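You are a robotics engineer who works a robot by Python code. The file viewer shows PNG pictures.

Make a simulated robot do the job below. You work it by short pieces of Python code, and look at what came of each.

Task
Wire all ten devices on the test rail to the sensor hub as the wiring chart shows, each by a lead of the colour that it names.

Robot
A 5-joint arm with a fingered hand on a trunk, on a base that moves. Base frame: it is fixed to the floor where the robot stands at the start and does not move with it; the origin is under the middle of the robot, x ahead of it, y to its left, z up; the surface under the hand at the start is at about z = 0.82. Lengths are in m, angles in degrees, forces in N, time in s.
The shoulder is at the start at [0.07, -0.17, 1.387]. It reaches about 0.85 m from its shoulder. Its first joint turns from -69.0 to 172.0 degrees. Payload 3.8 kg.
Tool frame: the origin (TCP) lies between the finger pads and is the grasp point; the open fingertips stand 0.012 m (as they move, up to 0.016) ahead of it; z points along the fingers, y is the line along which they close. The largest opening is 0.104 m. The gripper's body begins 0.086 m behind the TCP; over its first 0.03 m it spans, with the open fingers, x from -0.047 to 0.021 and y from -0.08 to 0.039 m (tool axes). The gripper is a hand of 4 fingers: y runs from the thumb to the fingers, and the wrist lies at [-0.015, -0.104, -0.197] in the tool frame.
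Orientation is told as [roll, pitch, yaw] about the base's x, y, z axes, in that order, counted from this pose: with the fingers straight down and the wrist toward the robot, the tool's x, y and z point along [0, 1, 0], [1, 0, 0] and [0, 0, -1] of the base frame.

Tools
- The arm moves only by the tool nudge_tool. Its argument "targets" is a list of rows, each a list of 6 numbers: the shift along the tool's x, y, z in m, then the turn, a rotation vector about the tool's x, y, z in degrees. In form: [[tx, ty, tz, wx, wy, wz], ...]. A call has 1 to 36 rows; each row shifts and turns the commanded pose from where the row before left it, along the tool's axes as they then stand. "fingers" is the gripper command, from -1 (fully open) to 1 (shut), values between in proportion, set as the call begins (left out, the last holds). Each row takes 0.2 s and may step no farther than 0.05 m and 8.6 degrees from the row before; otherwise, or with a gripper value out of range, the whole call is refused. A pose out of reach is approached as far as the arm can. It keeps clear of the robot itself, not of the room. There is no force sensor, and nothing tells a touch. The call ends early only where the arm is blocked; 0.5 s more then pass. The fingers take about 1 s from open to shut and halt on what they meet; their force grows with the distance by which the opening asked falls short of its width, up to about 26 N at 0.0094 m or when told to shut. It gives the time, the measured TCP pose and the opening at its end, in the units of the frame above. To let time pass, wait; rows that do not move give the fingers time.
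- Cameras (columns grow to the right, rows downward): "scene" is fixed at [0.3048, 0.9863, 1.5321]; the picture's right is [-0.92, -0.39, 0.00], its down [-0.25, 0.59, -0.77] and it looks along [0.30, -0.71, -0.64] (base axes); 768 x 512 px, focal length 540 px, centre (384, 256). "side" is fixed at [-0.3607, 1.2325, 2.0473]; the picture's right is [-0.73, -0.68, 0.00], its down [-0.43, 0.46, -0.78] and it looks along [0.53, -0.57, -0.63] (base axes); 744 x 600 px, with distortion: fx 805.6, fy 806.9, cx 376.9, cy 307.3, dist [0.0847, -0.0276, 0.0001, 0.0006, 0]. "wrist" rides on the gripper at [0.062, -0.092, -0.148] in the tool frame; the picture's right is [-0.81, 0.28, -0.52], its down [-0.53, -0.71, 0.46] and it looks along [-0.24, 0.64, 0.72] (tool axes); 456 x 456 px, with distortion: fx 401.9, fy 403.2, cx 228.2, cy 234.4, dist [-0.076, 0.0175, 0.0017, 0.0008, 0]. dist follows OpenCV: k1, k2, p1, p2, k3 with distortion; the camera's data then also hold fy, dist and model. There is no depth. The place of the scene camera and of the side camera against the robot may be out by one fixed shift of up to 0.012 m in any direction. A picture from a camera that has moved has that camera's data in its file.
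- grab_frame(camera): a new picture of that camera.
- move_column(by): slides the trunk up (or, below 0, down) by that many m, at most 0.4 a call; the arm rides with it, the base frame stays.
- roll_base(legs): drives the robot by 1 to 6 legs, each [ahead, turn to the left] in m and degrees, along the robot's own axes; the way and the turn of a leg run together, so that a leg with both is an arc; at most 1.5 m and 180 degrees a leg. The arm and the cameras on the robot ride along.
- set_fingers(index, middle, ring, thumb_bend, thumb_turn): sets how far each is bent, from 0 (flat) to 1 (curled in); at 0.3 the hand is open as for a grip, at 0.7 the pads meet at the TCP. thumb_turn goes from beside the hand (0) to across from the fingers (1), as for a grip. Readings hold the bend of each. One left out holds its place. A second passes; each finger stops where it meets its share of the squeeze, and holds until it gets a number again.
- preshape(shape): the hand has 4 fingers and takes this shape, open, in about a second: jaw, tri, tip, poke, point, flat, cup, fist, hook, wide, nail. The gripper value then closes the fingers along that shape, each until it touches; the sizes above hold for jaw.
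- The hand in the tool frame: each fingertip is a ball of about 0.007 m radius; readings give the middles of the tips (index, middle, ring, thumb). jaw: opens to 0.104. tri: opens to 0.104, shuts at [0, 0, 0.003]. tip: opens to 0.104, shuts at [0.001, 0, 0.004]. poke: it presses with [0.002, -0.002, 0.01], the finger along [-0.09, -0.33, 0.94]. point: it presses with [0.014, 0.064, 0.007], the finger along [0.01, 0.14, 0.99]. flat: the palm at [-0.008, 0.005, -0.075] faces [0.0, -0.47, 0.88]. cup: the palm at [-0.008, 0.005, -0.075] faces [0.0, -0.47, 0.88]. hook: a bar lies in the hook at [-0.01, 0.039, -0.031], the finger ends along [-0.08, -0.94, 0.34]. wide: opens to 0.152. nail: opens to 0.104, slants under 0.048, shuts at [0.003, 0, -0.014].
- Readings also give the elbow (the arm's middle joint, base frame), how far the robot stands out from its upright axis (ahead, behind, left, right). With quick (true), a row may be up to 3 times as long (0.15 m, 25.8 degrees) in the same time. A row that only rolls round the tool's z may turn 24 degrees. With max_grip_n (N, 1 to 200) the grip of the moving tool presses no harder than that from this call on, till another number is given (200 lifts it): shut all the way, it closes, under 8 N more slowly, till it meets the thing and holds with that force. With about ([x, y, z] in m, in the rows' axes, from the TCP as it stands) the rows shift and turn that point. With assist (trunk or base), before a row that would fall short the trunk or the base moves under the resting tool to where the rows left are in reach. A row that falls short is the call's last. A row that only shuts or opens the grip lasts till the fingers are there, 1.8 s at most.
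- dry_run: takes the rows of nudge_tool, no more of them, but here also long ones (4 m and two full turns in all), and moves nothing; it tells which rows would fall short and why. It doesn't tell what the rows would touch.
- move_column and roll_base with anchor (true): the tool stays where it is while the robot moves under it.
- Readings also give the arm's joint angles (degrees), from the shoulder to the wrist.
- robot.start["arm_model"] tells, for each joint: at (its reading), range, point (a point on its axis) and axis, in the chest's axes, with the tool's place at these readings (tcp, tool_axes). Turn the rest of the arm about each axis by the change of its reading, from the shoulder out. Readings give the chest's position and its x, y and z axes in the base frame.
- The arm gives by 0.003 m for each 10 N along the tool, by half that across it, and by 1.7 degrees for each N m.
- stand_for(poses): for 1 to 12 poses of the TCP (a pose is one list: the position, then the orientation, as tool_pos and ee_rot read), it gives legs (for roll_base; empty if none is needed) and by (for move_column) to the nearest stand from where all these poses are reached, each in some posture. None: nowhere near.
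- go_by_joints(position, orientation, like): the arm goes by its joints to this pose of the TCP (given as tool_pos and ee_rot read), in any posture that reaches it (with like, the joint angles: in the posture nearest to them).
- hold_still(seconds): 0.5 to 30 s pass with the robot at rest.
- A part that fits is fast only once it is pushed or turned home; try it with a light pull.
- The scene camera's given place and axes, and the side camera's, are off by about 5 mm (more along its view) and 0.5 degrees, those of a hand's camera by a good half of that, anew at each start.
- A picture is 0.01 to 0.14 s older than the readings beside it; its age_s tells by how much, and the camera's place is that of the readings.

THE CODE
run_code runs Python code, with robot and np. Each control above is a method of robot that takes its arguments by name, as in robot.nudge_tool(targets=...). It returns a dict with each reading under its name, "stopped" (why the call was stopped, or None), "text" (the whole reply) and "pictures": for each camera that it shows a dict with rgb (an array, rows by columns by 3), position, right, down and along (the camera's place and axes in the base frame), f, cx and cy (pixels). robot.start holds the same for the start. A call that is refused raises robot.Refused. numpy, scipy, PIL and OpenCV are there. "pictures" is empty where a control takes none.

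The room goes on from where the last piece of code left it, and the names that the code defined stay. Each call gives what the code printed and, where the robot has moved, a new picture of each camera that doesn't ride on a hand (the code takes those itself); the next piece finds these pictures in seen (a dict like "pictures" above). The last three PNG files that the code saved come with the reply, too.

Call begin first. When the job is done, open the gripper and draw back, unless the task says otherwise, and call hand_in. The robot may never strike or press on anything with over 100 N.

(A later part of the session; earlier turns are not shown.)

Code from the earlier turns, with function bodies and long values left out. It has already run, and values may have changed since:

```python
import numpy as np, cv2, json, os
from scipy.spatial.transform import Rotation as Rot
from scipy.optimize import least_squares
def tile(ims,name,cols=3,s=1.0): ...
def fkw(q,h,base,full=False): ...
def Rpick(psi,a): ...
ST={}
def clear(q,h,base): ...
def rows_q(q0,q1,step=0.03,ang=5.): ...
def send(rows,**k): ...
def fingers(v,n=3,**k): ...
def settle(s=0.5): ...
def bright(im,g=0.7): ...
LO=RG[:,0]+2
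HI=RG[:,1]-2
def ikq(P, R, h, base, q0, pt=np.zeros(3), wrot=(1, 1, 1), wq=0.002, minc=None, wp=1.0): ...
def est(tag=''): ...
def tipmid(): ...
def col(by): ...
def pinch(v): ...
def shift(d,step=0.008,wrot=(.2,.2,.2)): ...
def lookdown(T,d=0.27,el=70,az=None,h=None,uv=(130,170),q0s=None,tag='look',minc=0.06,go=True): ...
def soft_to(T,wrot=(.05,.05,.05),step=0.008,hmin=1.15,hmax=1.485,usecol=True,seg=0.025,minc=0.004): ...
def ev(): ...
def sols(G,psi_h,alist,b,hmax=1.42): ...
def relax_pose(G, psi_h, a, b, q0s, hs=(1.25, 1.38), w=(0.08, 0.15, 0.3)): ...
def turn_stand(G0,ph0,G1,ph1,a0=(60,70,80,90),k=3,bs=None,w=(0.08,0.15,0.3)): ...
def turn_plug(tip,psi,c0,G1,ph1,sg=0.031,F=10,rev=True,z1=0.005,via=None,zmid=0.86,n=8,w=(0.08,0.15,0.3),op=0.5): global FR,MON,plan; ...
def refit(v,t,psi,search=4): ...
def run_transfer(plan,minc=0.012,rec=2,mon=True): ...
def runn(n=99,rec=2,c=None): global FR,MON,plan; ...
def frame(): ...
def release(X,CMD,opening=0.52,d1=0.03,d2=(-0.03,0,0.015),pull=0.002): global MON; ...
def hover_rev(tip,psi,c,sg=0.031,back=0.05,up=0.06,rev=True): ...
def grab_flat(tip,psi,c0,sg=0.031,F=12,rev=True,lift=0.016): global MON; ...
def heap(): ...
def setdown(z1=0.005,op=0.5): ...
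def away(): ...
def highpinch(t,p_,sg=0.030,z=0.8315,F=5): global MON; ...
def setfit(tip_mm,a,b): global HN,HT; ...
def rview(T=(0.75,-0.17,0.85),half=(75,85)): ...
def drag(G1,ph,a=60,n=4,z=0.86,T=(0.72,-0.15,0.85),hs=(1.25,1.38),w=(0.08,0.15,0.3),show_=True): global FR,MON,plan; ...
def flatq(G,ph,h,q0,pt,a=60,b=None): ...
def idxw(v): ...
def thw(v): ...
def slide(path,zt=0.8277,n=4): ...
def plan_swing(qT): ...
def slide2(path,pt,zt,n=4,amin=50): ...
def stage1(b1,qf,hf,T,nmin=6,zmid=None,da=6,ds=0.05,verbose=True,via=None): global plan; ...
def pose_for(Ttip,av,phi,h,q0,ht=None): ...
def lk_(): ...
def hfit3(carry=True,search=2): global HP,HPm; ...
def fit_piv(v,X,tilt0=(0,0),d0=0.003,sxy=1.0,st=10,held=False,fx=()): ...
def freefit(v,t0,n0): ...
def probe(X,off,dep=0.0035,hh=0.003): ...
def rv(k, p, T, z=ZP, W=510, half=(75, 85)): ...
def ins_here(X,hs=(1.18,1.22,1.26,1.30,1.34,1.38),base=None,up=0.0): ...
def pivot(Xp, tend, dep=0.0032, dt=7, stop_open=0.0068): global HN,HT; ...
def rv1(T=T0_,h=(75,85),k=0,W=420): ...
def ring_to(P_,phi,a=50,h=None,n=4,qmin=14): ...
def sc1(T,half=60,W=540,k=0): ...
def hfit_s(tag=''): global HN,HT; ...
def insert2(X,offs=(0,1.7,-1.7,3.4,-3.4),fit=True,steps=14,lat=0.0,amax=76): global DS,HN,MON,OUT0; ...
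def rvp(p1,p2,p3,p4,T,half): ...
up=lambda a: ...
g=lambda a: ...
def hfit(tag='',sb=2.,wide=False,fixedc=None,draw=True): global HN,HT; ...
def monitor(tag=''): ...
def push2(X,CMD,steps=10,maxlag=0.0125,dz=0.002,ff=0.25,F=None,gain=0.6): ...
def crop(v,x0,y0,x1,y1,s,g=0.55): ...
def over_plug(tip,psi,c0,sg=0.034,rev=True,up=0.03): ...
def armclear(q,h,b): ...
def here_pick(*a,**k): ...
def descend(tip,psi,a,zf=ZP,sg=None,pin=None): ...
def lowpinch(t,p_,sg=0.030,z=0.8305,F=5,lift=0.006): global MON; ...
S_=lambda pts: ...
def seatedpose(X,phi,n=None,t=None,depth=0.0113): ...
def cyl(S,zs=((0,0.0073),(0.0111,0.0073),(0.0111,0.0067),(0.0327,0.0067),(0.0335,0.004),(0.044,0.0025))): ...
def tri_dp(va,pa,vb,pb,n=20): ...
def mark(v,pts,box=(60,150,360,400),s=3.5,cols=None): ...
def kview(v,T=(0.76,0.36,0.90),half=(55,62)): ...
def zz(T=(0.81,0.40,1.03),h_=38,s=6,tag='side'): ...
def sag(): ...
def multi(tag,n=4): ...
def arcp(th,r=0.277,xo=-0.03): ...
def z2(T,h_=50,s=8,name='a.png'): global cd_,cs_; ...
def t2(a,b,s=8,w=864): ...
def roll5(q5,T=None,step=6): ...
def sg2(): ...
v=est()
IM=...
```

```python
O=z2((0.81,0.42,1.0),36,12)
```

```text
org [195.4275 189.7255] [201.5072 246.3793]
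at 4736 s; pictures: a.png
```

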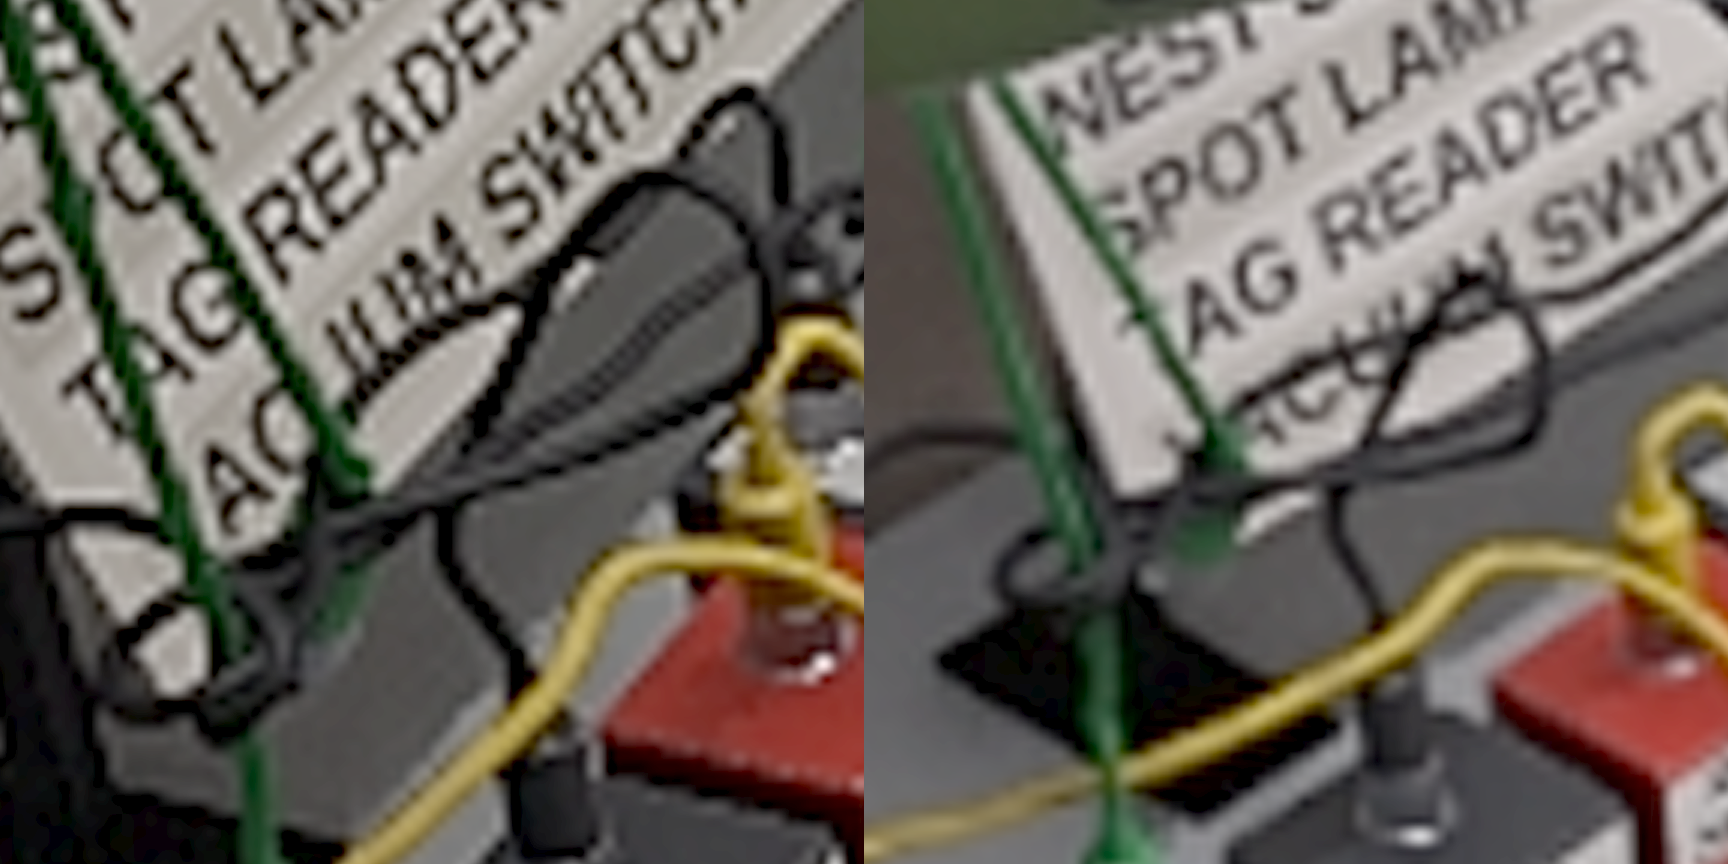

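```python
from scipy.spatial.transform import Slerp
def glide(T,Rg,h1,n=6,wrot=(.15,.1,.15),go=True,minc=0.015):
    q=ST['q'].copy();h=ST['h'];P,R=fkw(q,h,ST['base']);m=tipmid();P=P+R@m;T=np.array(T,float);sl=Slerp([0,1],Rot.from_matrix([R,R if Rg is None else Rg]));h0=h;steps=[]
    for i in range(1,n+1):
        hi=h0+(h1-h0)*i/n;qn,ep,er=ikq(P+(T-P)*i/n,sl(i/n).as_matrix(),hi,ST['base'],q,pt=m,wrot=wrot,wq=0.03);c=min(clear(qn,hi,ST['base']),clear(qn,h,ST['base']) if hi>h else clear(q,hi,ST['base']))
        if not go: print(np.round(qn),round(hi,3),np.round(ep,1),np.round(er),round(c,3))
        else: assert np.linalg.norm(ep)<3 and c>minc,(ep,c)
        steps.append((q,qn,hi));q=qn;h=hi
    if not go: return
    for q0,q1,hi in steps:
        if hi<ST['h']-0.002: col(hi-ST['h'])
        r=send(rows_q(q0,q1,0.012,4));assert not r['stopped']
        if hi>ST['h']+0.002: col(hi-ST['h'])
    settle();return est()
col(-0.02);v=roll5(10);print(np.round(pinch(v),3),np.round(ST['q']),ST['h'])
glide((0.70,0.49,1.15),Rpick(35,45),1.44,4,go=False)
```

```text
[0.781 0.537 1.192] [ 18.  26.  88. -18.  10.] 1.4555
[ 14.  28.  93. -26.  37.] 1.452 [0. 0. 0.] [ 6. 13. -6.] 0.21
[ 12.  29. 100. -43.  62.] 1.448 [ 0. -0.  0.] [18. 16. -8.] 0.209
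[ 15.  26. 106. -69.  85.] 1.444 [ 0. -0.  0.] [27.  6. -5.] 0.209
[ 21.  22. 107. -95. 107.] 1.44 [ 0.  -0.1  0. ] [25. -8.  1.] 0.223
at 4746 s; pictures: scene, side
```

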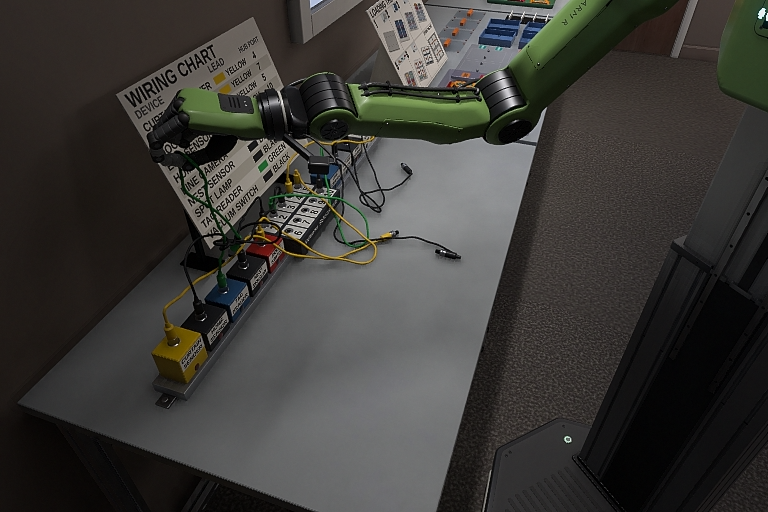

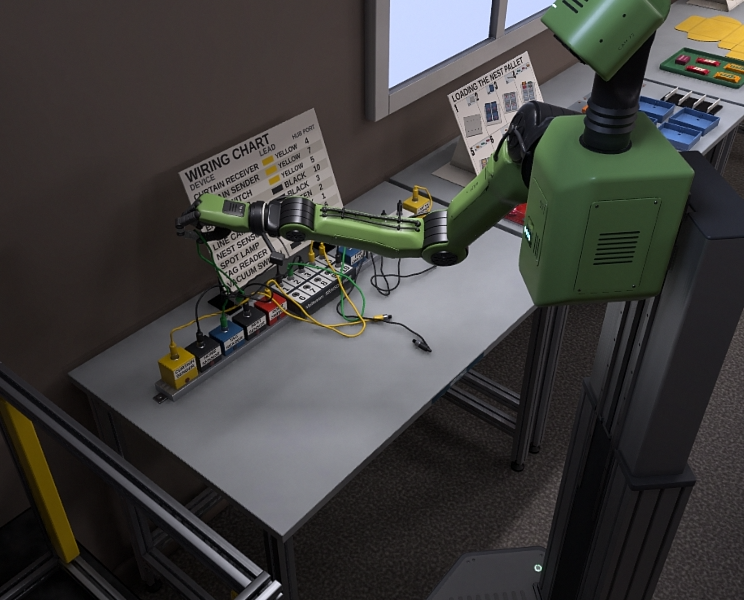

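```python
print(np.round(est()['Rm'],2));print(np.round(Rpick(130,90),2))
for ph in (130,150):
    print(ph);glide((0.60,0.46,1.02),Rpick(ph,85),1.38,5,go=False)
```

```text
[[-0.64  0.32  0.7 ]
 [ 0.73  0.56  0.4 ]
 [-0.26  0.76 -0.59]]
[[-0.64  0.77 -0.  ]
 [ 0.77  0.64  0.  ]
 [ 0.    0.   -1.  ]]
130
[ 13.  26.  98. -33.  14.] 1.44 [ 0.  0. -0.] [-1. -2.  0.] 0.216
[ 10.  25. 106. -48.  15.] 1.425 [-0.  0. -0.] [-2. -4.  1.] 0.225
[  9.  23. 111. -63.  16.] 1.41 [-0.  0. -0.] [-2. -7.  2.] 0.216
[  9.  20. 115. -77.  15.] 1.395 [-0.  0. -0.] [ -2. -10.   3.] 0.194
[  9.  17. 117. -89.  14.] 1.38 [-0.  0. -0.] [ -2. -13.   4.] 0.174
150
[ 13.  26.  97. -31.  10.] 1.44 [-0.  0. -0.] [-2. -5.  2.] 0.216
[ 10.  25. 106. -46.   9.] 1.425 [-0.  0. -0.] [ -2. -10.   3.] 0.228
[  8.  22. 112. -60.   5.] 1.41 [-0.  0. -0.] [ -2. -16.   5.] 0.214
[  8.  19. 115. -74.  -1.] 1.395 [-0.  0. -0.] [ -1. -21.   6.] 0.192
[  9.  16. 117. -87.  -6.] 1.38 [-0.  0. -0.] [  1. -24.   7.] 0.172
at 4748 s; pictures: none, as the robot has not moved
```

```python
R0_=fkw(ST['q'],ST['h'],ST['base'])[1];sl_=Slerp([0,1],Rot.from_matrix([R0_,Rpick(125,85)]));IM=[]
for T_,s_,h_ in (((0.715,0.49,1.17),0.25,1.455),((0.645,0.47,1.12),0.5,1.43),((0.59,0.455,1.045),0.75,1.39)):
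    v=glide(T_,sl_(s_).as_matrix(),h_,3);print(np.round(pinch(v),3),np.round(ST['q']));IM+=[zz((0.75,0.44,1.0),75,3.6,'side')]
IM+=[cv2.resize(bright(v['rgb'],0.55),(540,540)),zz((0.77,0.44,0.97),60,4.5,'scene'),zz((0.77,0.44,0.97),50,5.4,'side')];tile(IM,'a.png',3)
```

```text
[0.712 0.491 1.171] [  6.  30. 108. -40.  21.]
[0.646 0.468 1.125] [  1.  27. 120. -60.  23.]
[0.589 0.455 1.044] [ -1.  20. 124. -75.  22.]
at 4767 s; pictures: scene, side, a.png
```

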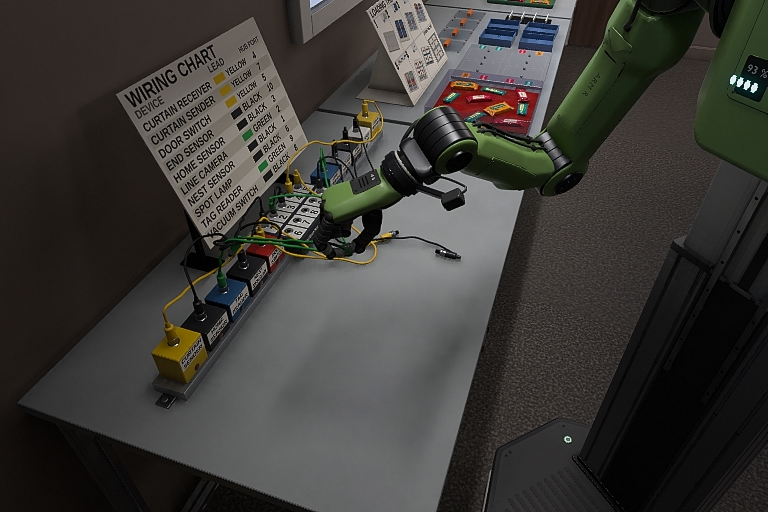

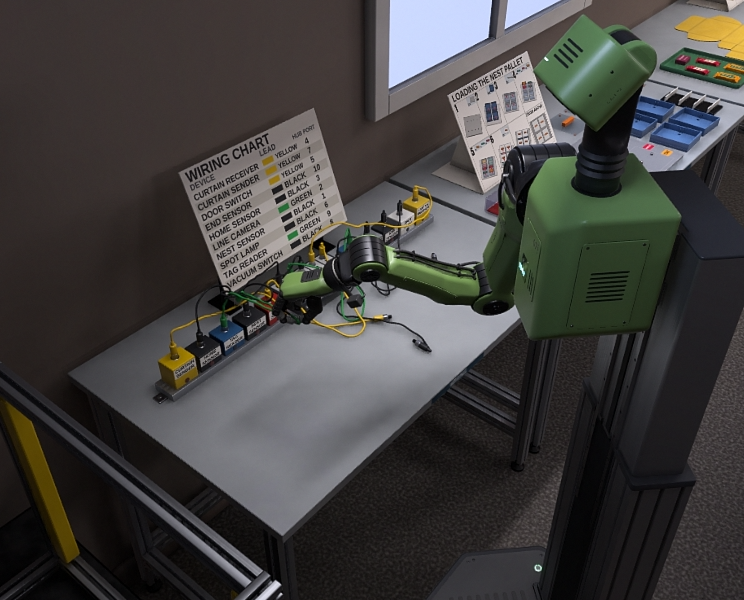

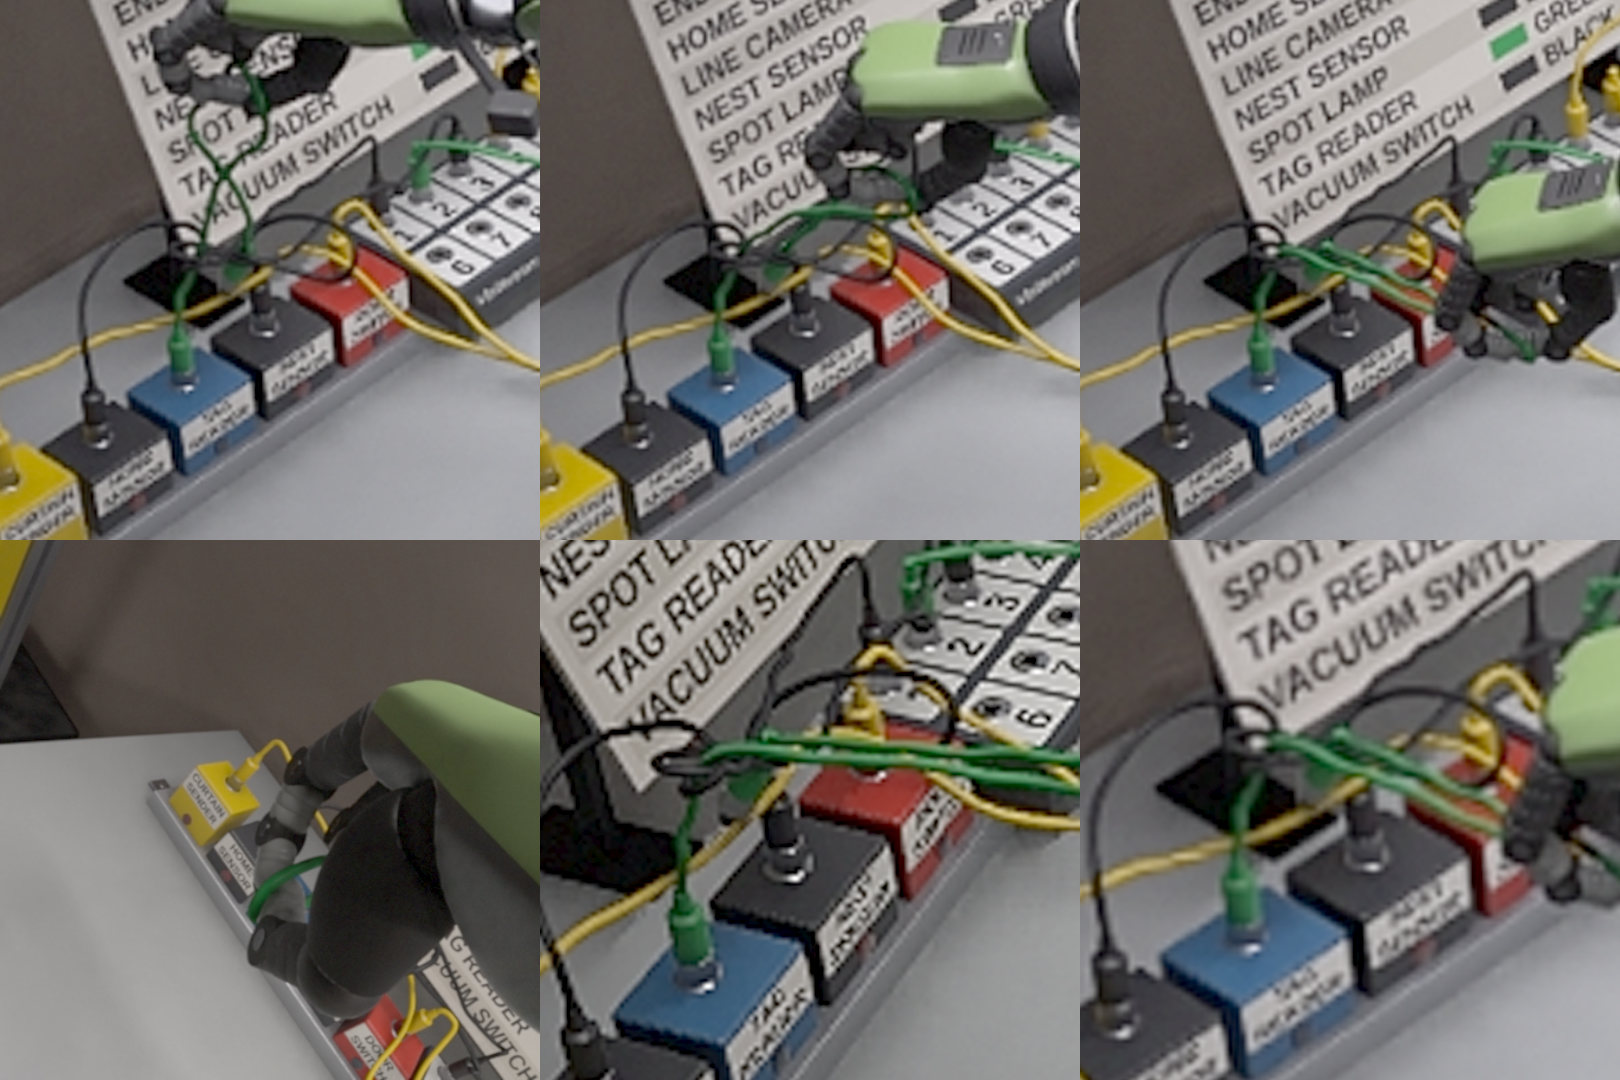

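```python
IM=[]
for T_,h_ in (((0.565,0.445,0.99),1.35),((0.548,0.44,0.955),1.32),((0.535,0.44,0.925),1.30)):
    v=glide(T_,Rpick(125,85),h_,3);print(np.round(pinch(v),3),np.round(ST['q']),round(clear(ST['q'],ST['h'],ST['base']),3));IM+=[zz((0.76,0.44,0.95),50,5.4,'scene'),zz((0.77,0.44,0.95),50,5.4,'side')]
tile(IM[::2]+IM[1::2],'a.png',3)
```

```text
[0.564 0.445 0.991] [  4.  16. 124. -92.  21.] 0.139
[0.549 0.439 0.954] [  1.  16. 127. -92.  21.] 0.109
[0.536 0.44  0.926] [ -2.  14. 127. -89.  22.] 0.093
at 4784 s; pictures: scene, side, a.png
```

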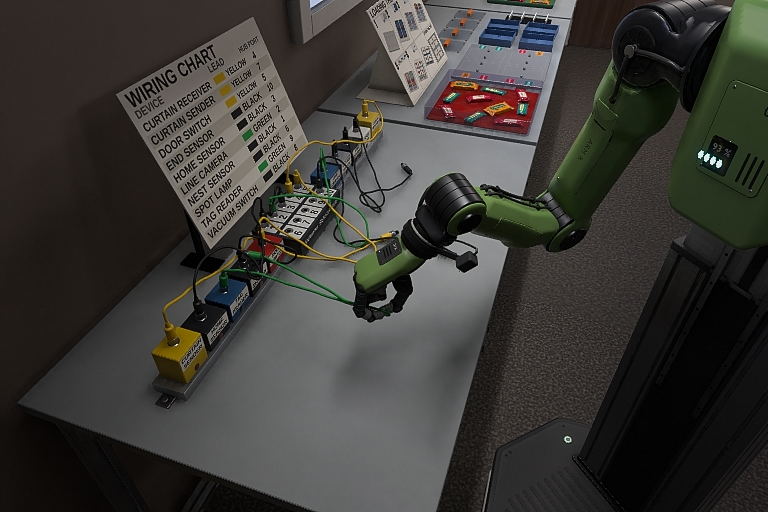

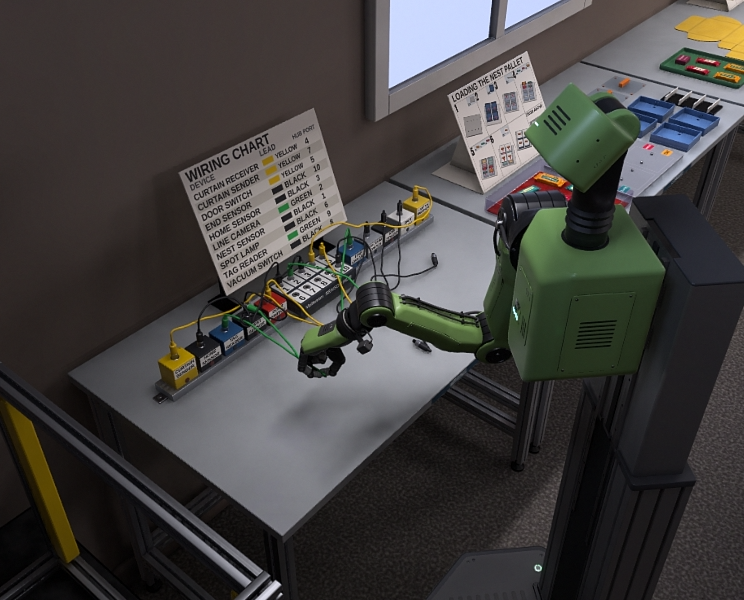

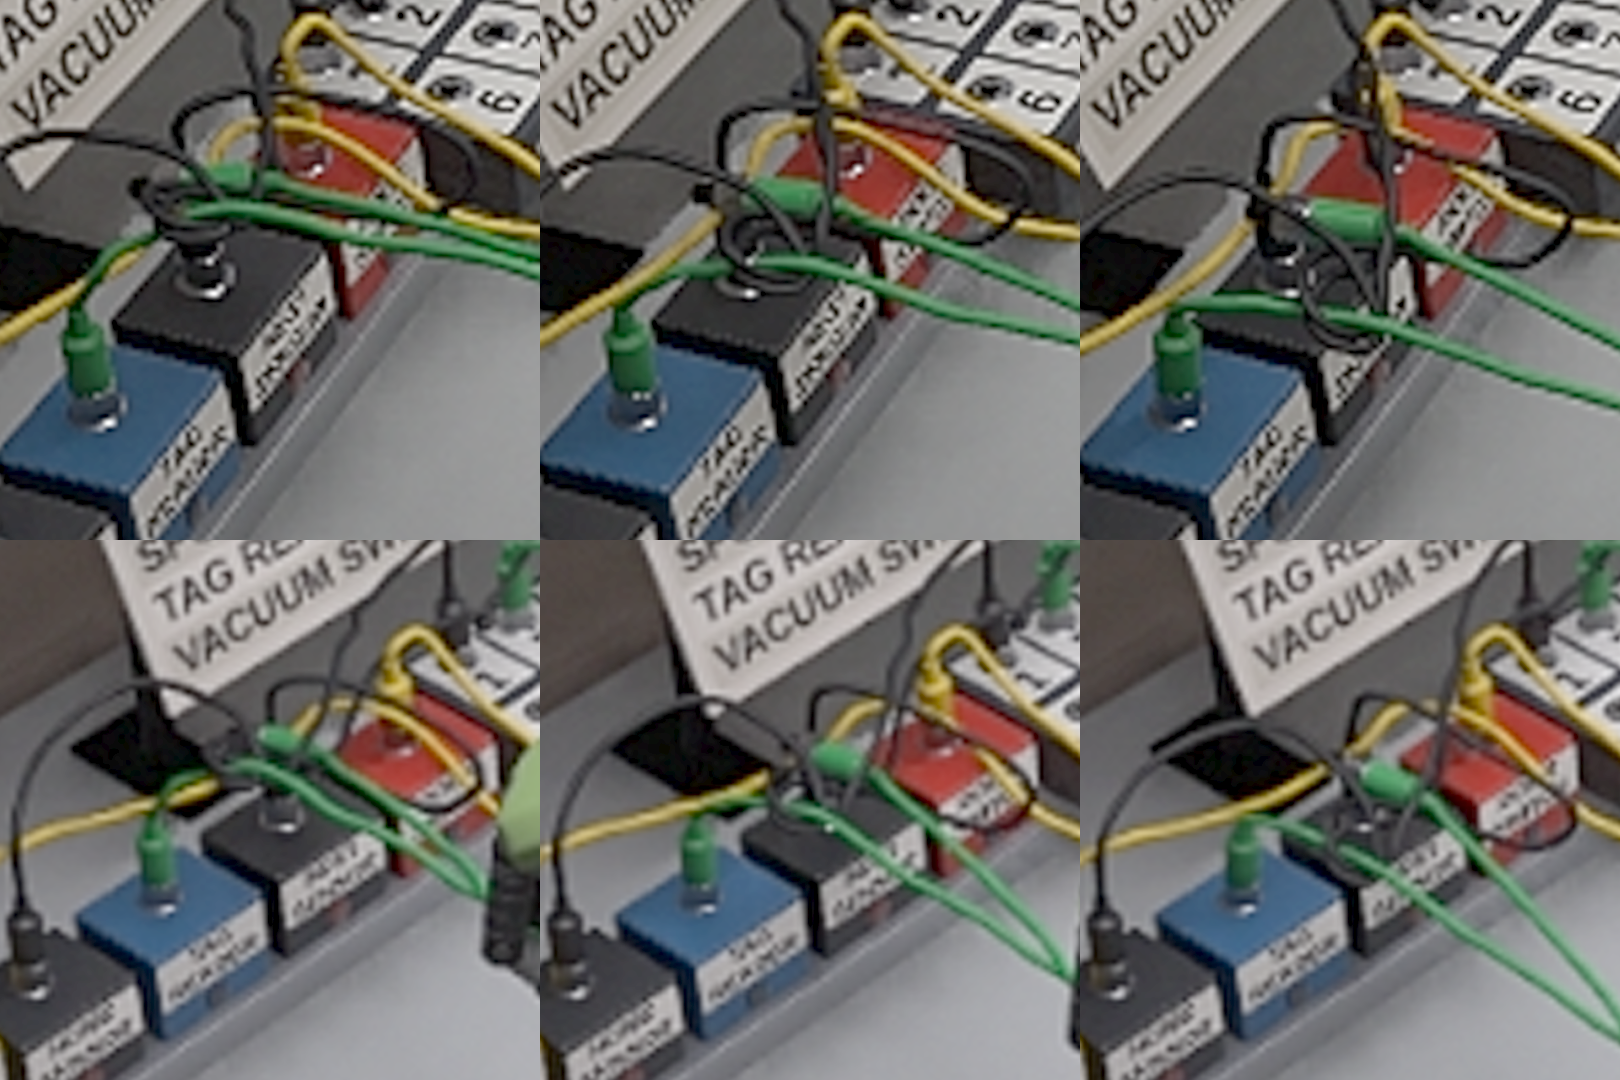

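```python
v=glide((0.555,0.42,0.865),Rpick(125,85),1.26,4);print(np.round(pinch(v),3),np.round(ST['q']),round(clear(ST['q'],ST['h'],ST['base']),3))
IM=[cv2.resize(bright(v['rgb'],0.6),(540,540))]
fingers(-0.3,6);settle();v=est();IM.append(cv2.resize(bright(v['rgb'],0.6),(540,540)));print(round(clear(ST['q'],ST['h'],ST['base']),3))
col(0.04);settle();v=est();IM.append(cv2.resize(bright(v['rgb'],0.6),(540,540)));tile(IM,'a.png',3);O=z2((0.69,0.43,0.9),85,5,'b.png')
```

```text
[0.552 0.42  0.865] [ -4.  18. 124. -84.  23.] 0.037
0.039
org [213.4587 208.1362] [189.4806 260.0639]
at 4795 s; pictures: scene, side, a.png, b.png
```

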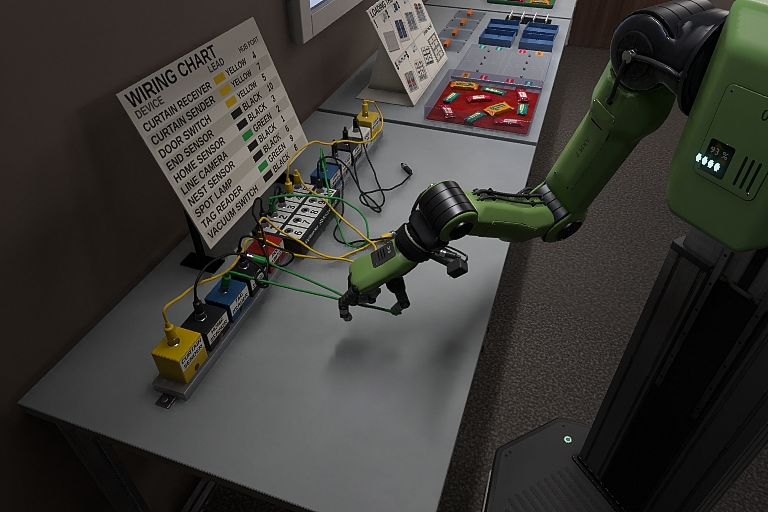

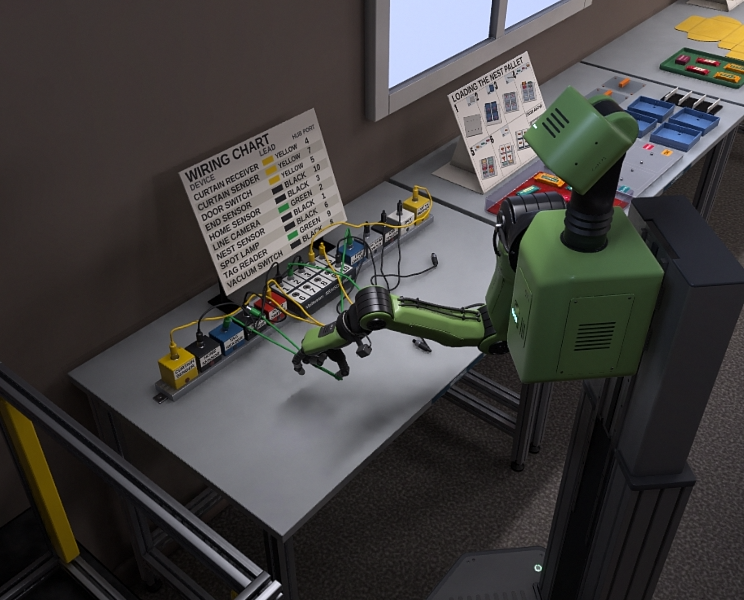

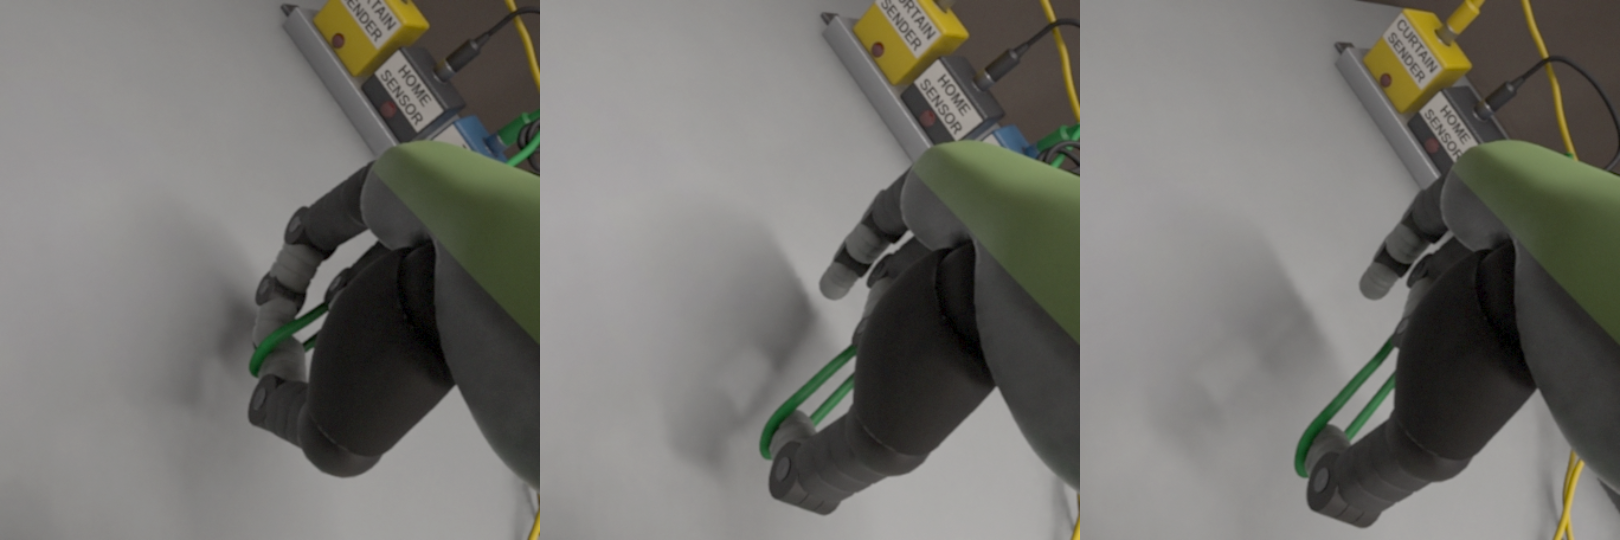

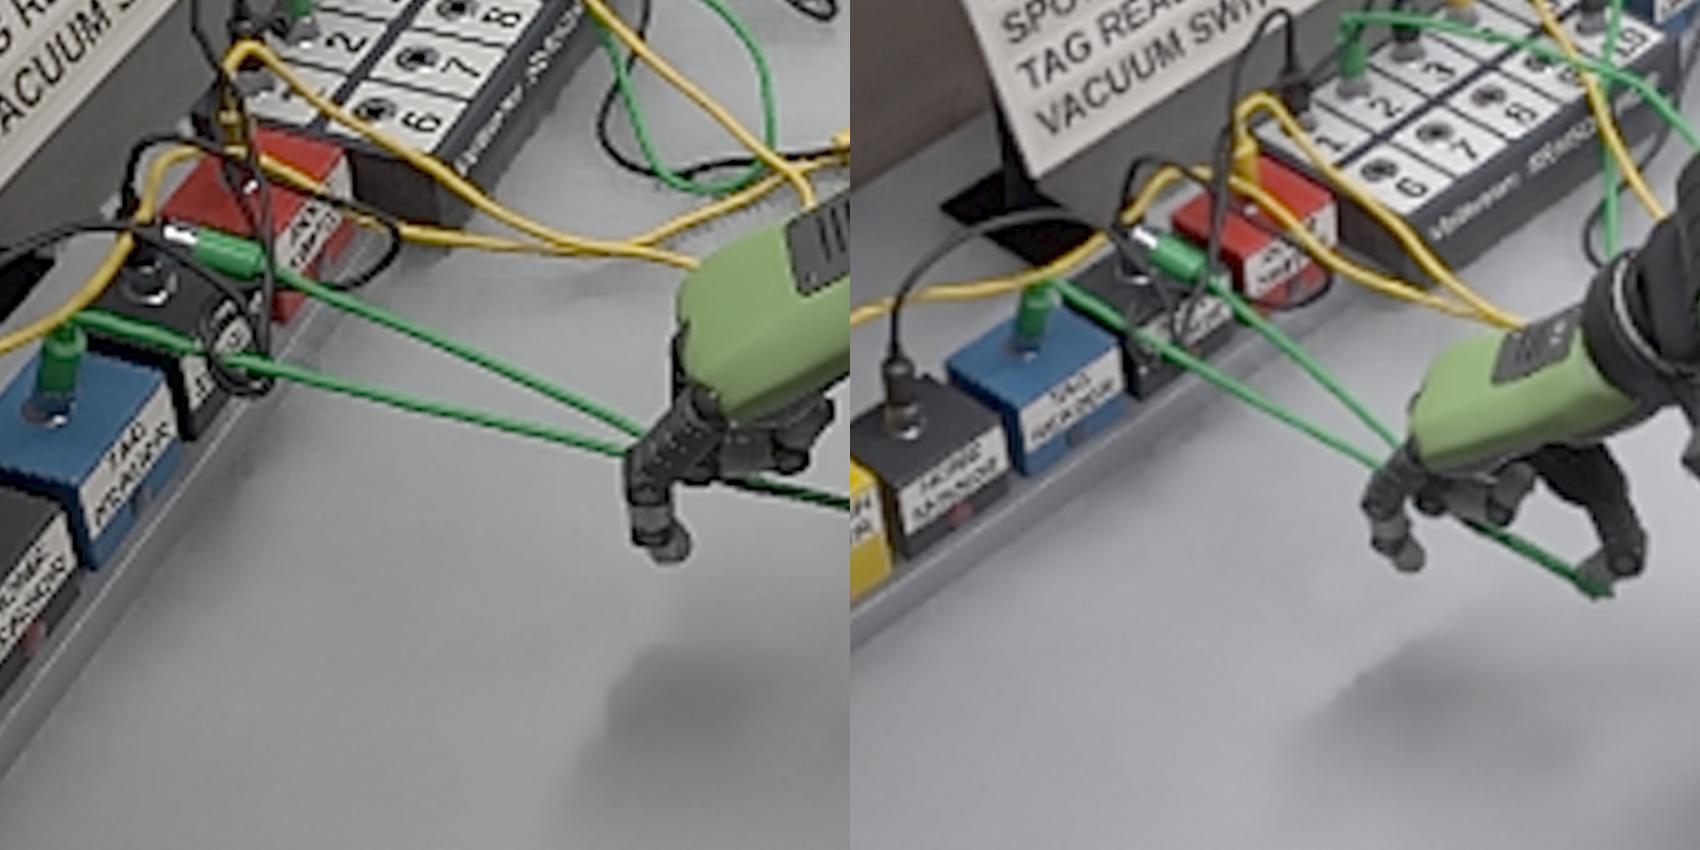

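```python
col(-0.045);shift([0.035,0.012,0],0.01);settle();v=est();IM=[cv2.resize(bright(v['rgb'],0.6),(540,540))];print(round(clear(ST['q'],ST['h'],ST['base']),3))
fingers(-0.6,4);shift([0.025,0.012,0.01],0.01);settle();v=est();IM.append(cv2.resize(bright(v['rgb'],0.6),(540,540)))
col(0.04);settle();v=est();IM.append(cv2.resize(bright(v['rgb'],0.6),(540,540)));tile(IM,'a.png',3);O=z2((0.66,0.43,0.9),95,4.5,'b.png')
```

```text
0.031
org [219.1538 202.9851] [188.8285 256.4842]
at 4807 s; pictures: scene, side, a.png, b.png
```

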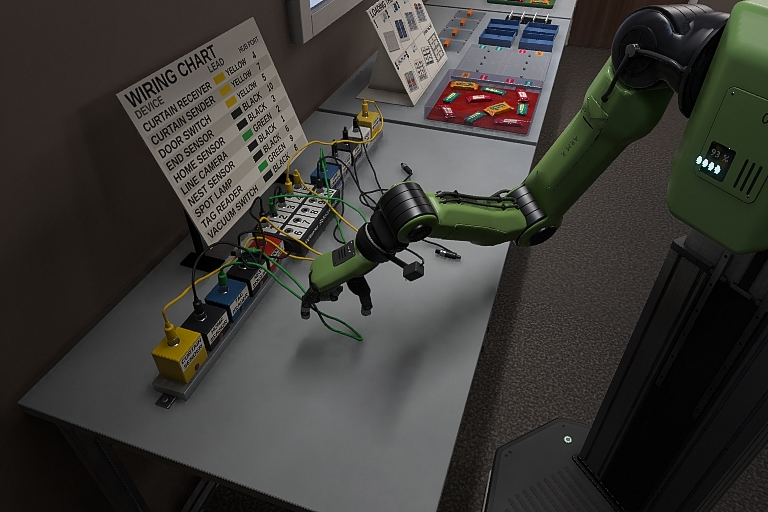

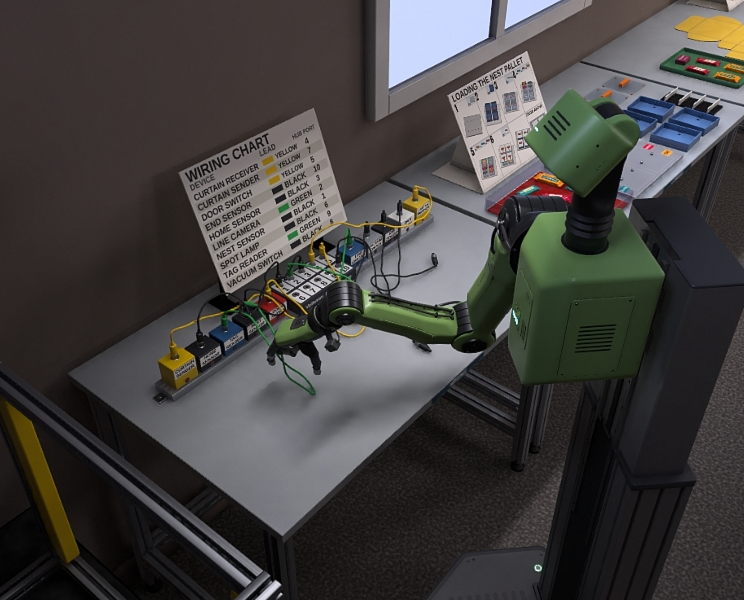

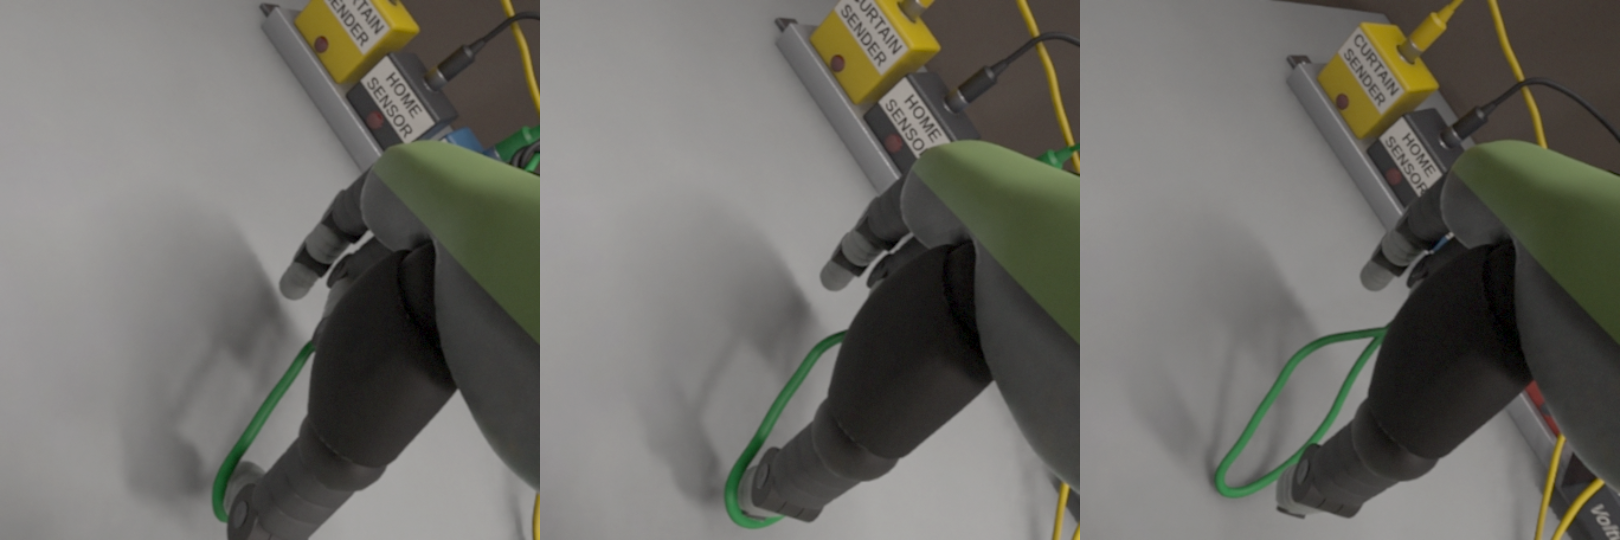

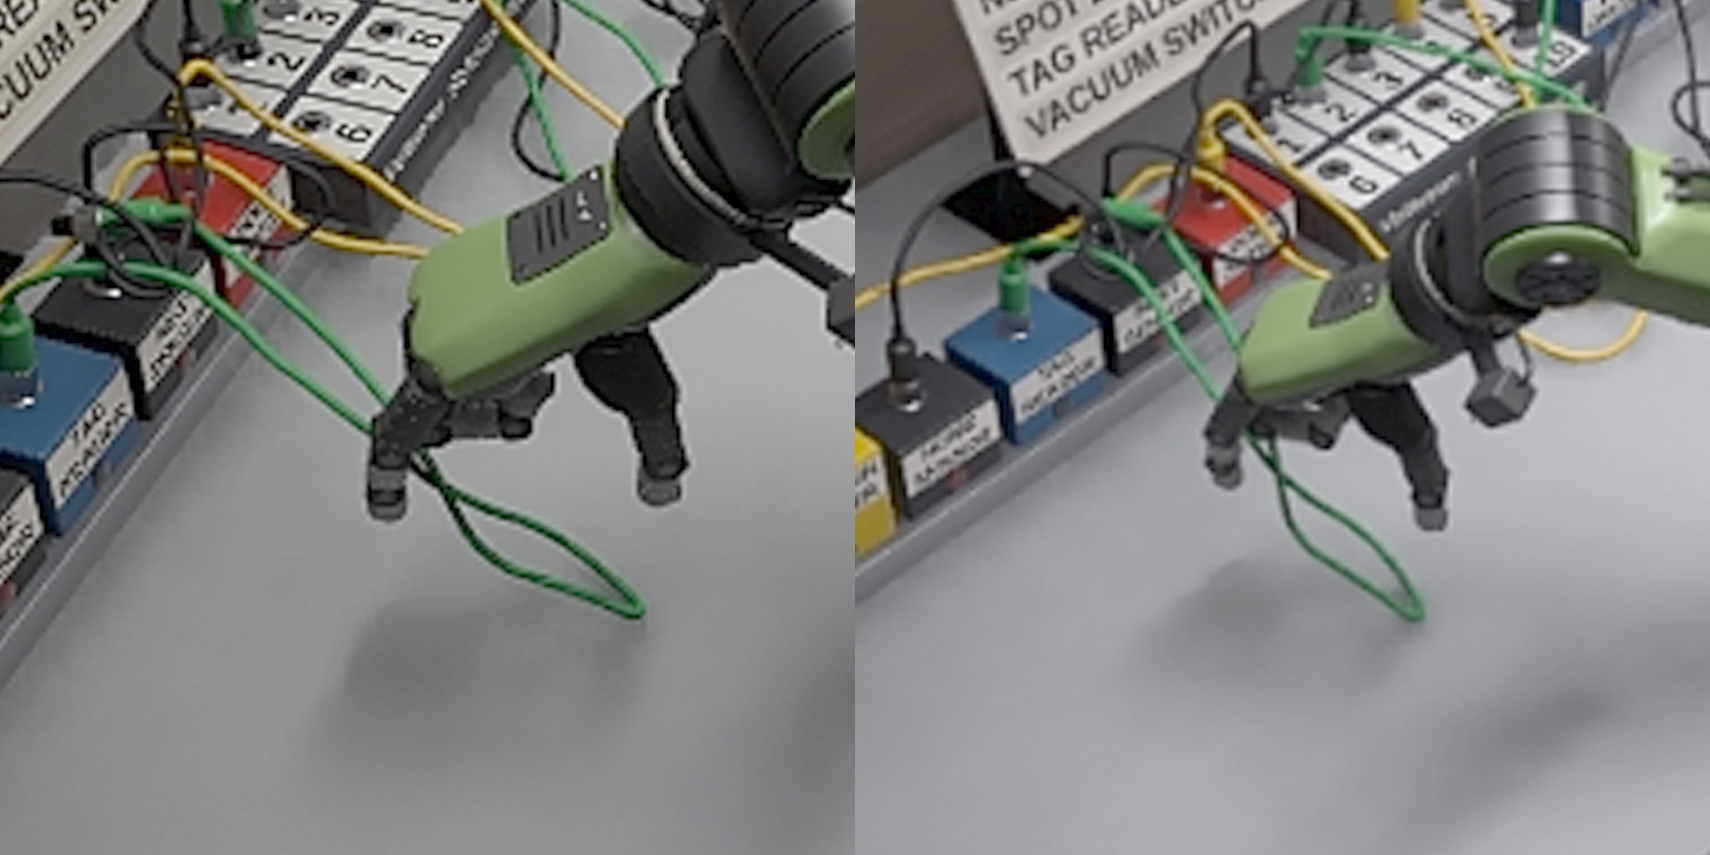

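```python
col(0.1);fingers(0.5,3);ims=[];TP=(0.77,0.42,0.955)
va=lookdown(TP,0.24,65,uv=(140,190));vb=None
tile([crop(va,0,40,330,370,2.7,0.5)],'a.png',1);print(np.round(va['position'],3) if 'position' in va else va.keys())
```

```text
look cost 0.16 [  31.   26.   72. -100.   31.] 1.44
[0.682 0.473 1.17 ]
at 4814 s; pictures: scene, side, a.png
```

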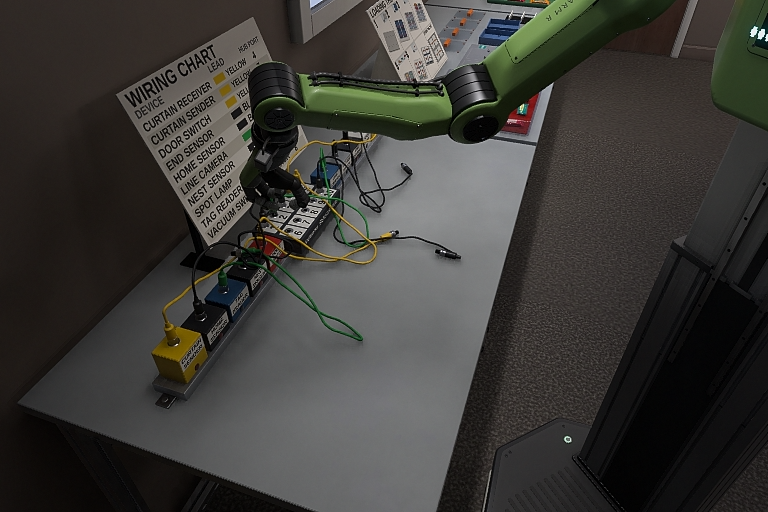

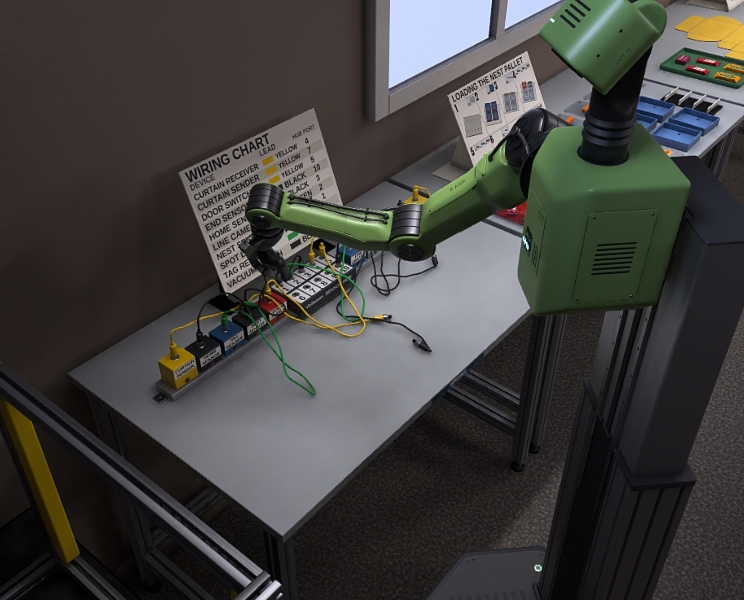

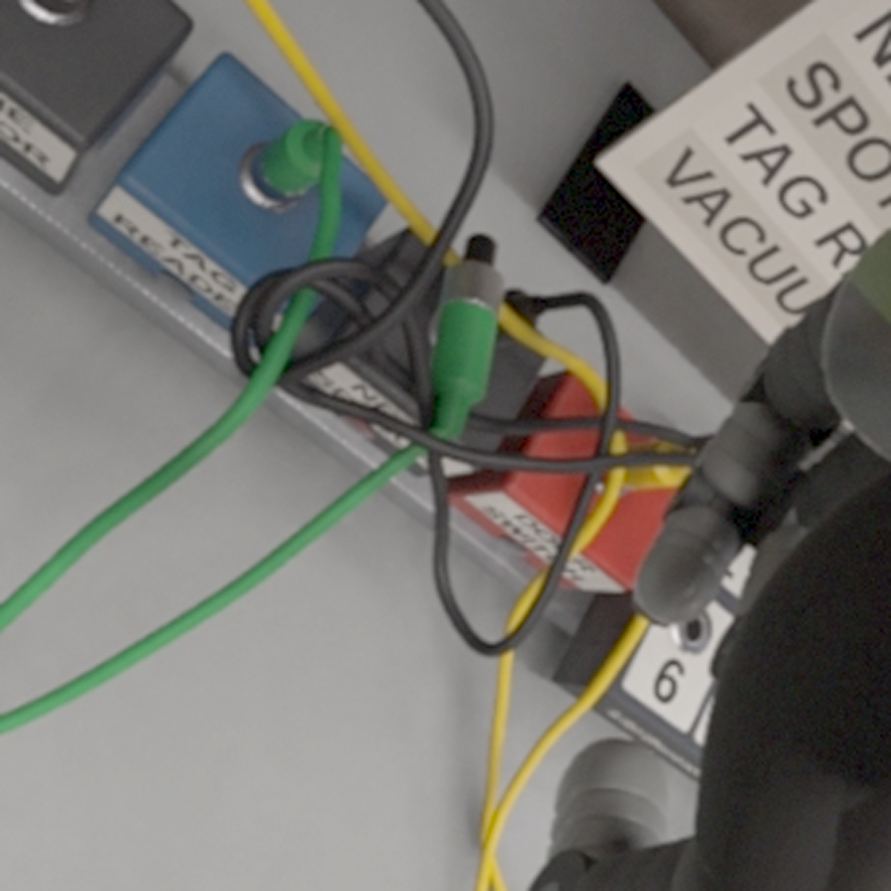

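```python
O=z2((0.70,0.43,0.9),72,6,'a.png')
pa=[np.array(p_)/2.7+[0,40] for p_ in ((480,243),(455,410),(410,455),(330,515),(230,590),(120,665),(10,722))]
```

```text
org [221.2964 219.5413] [199.4017 270.95  ]
at 4814 s; pictures: a.png
```

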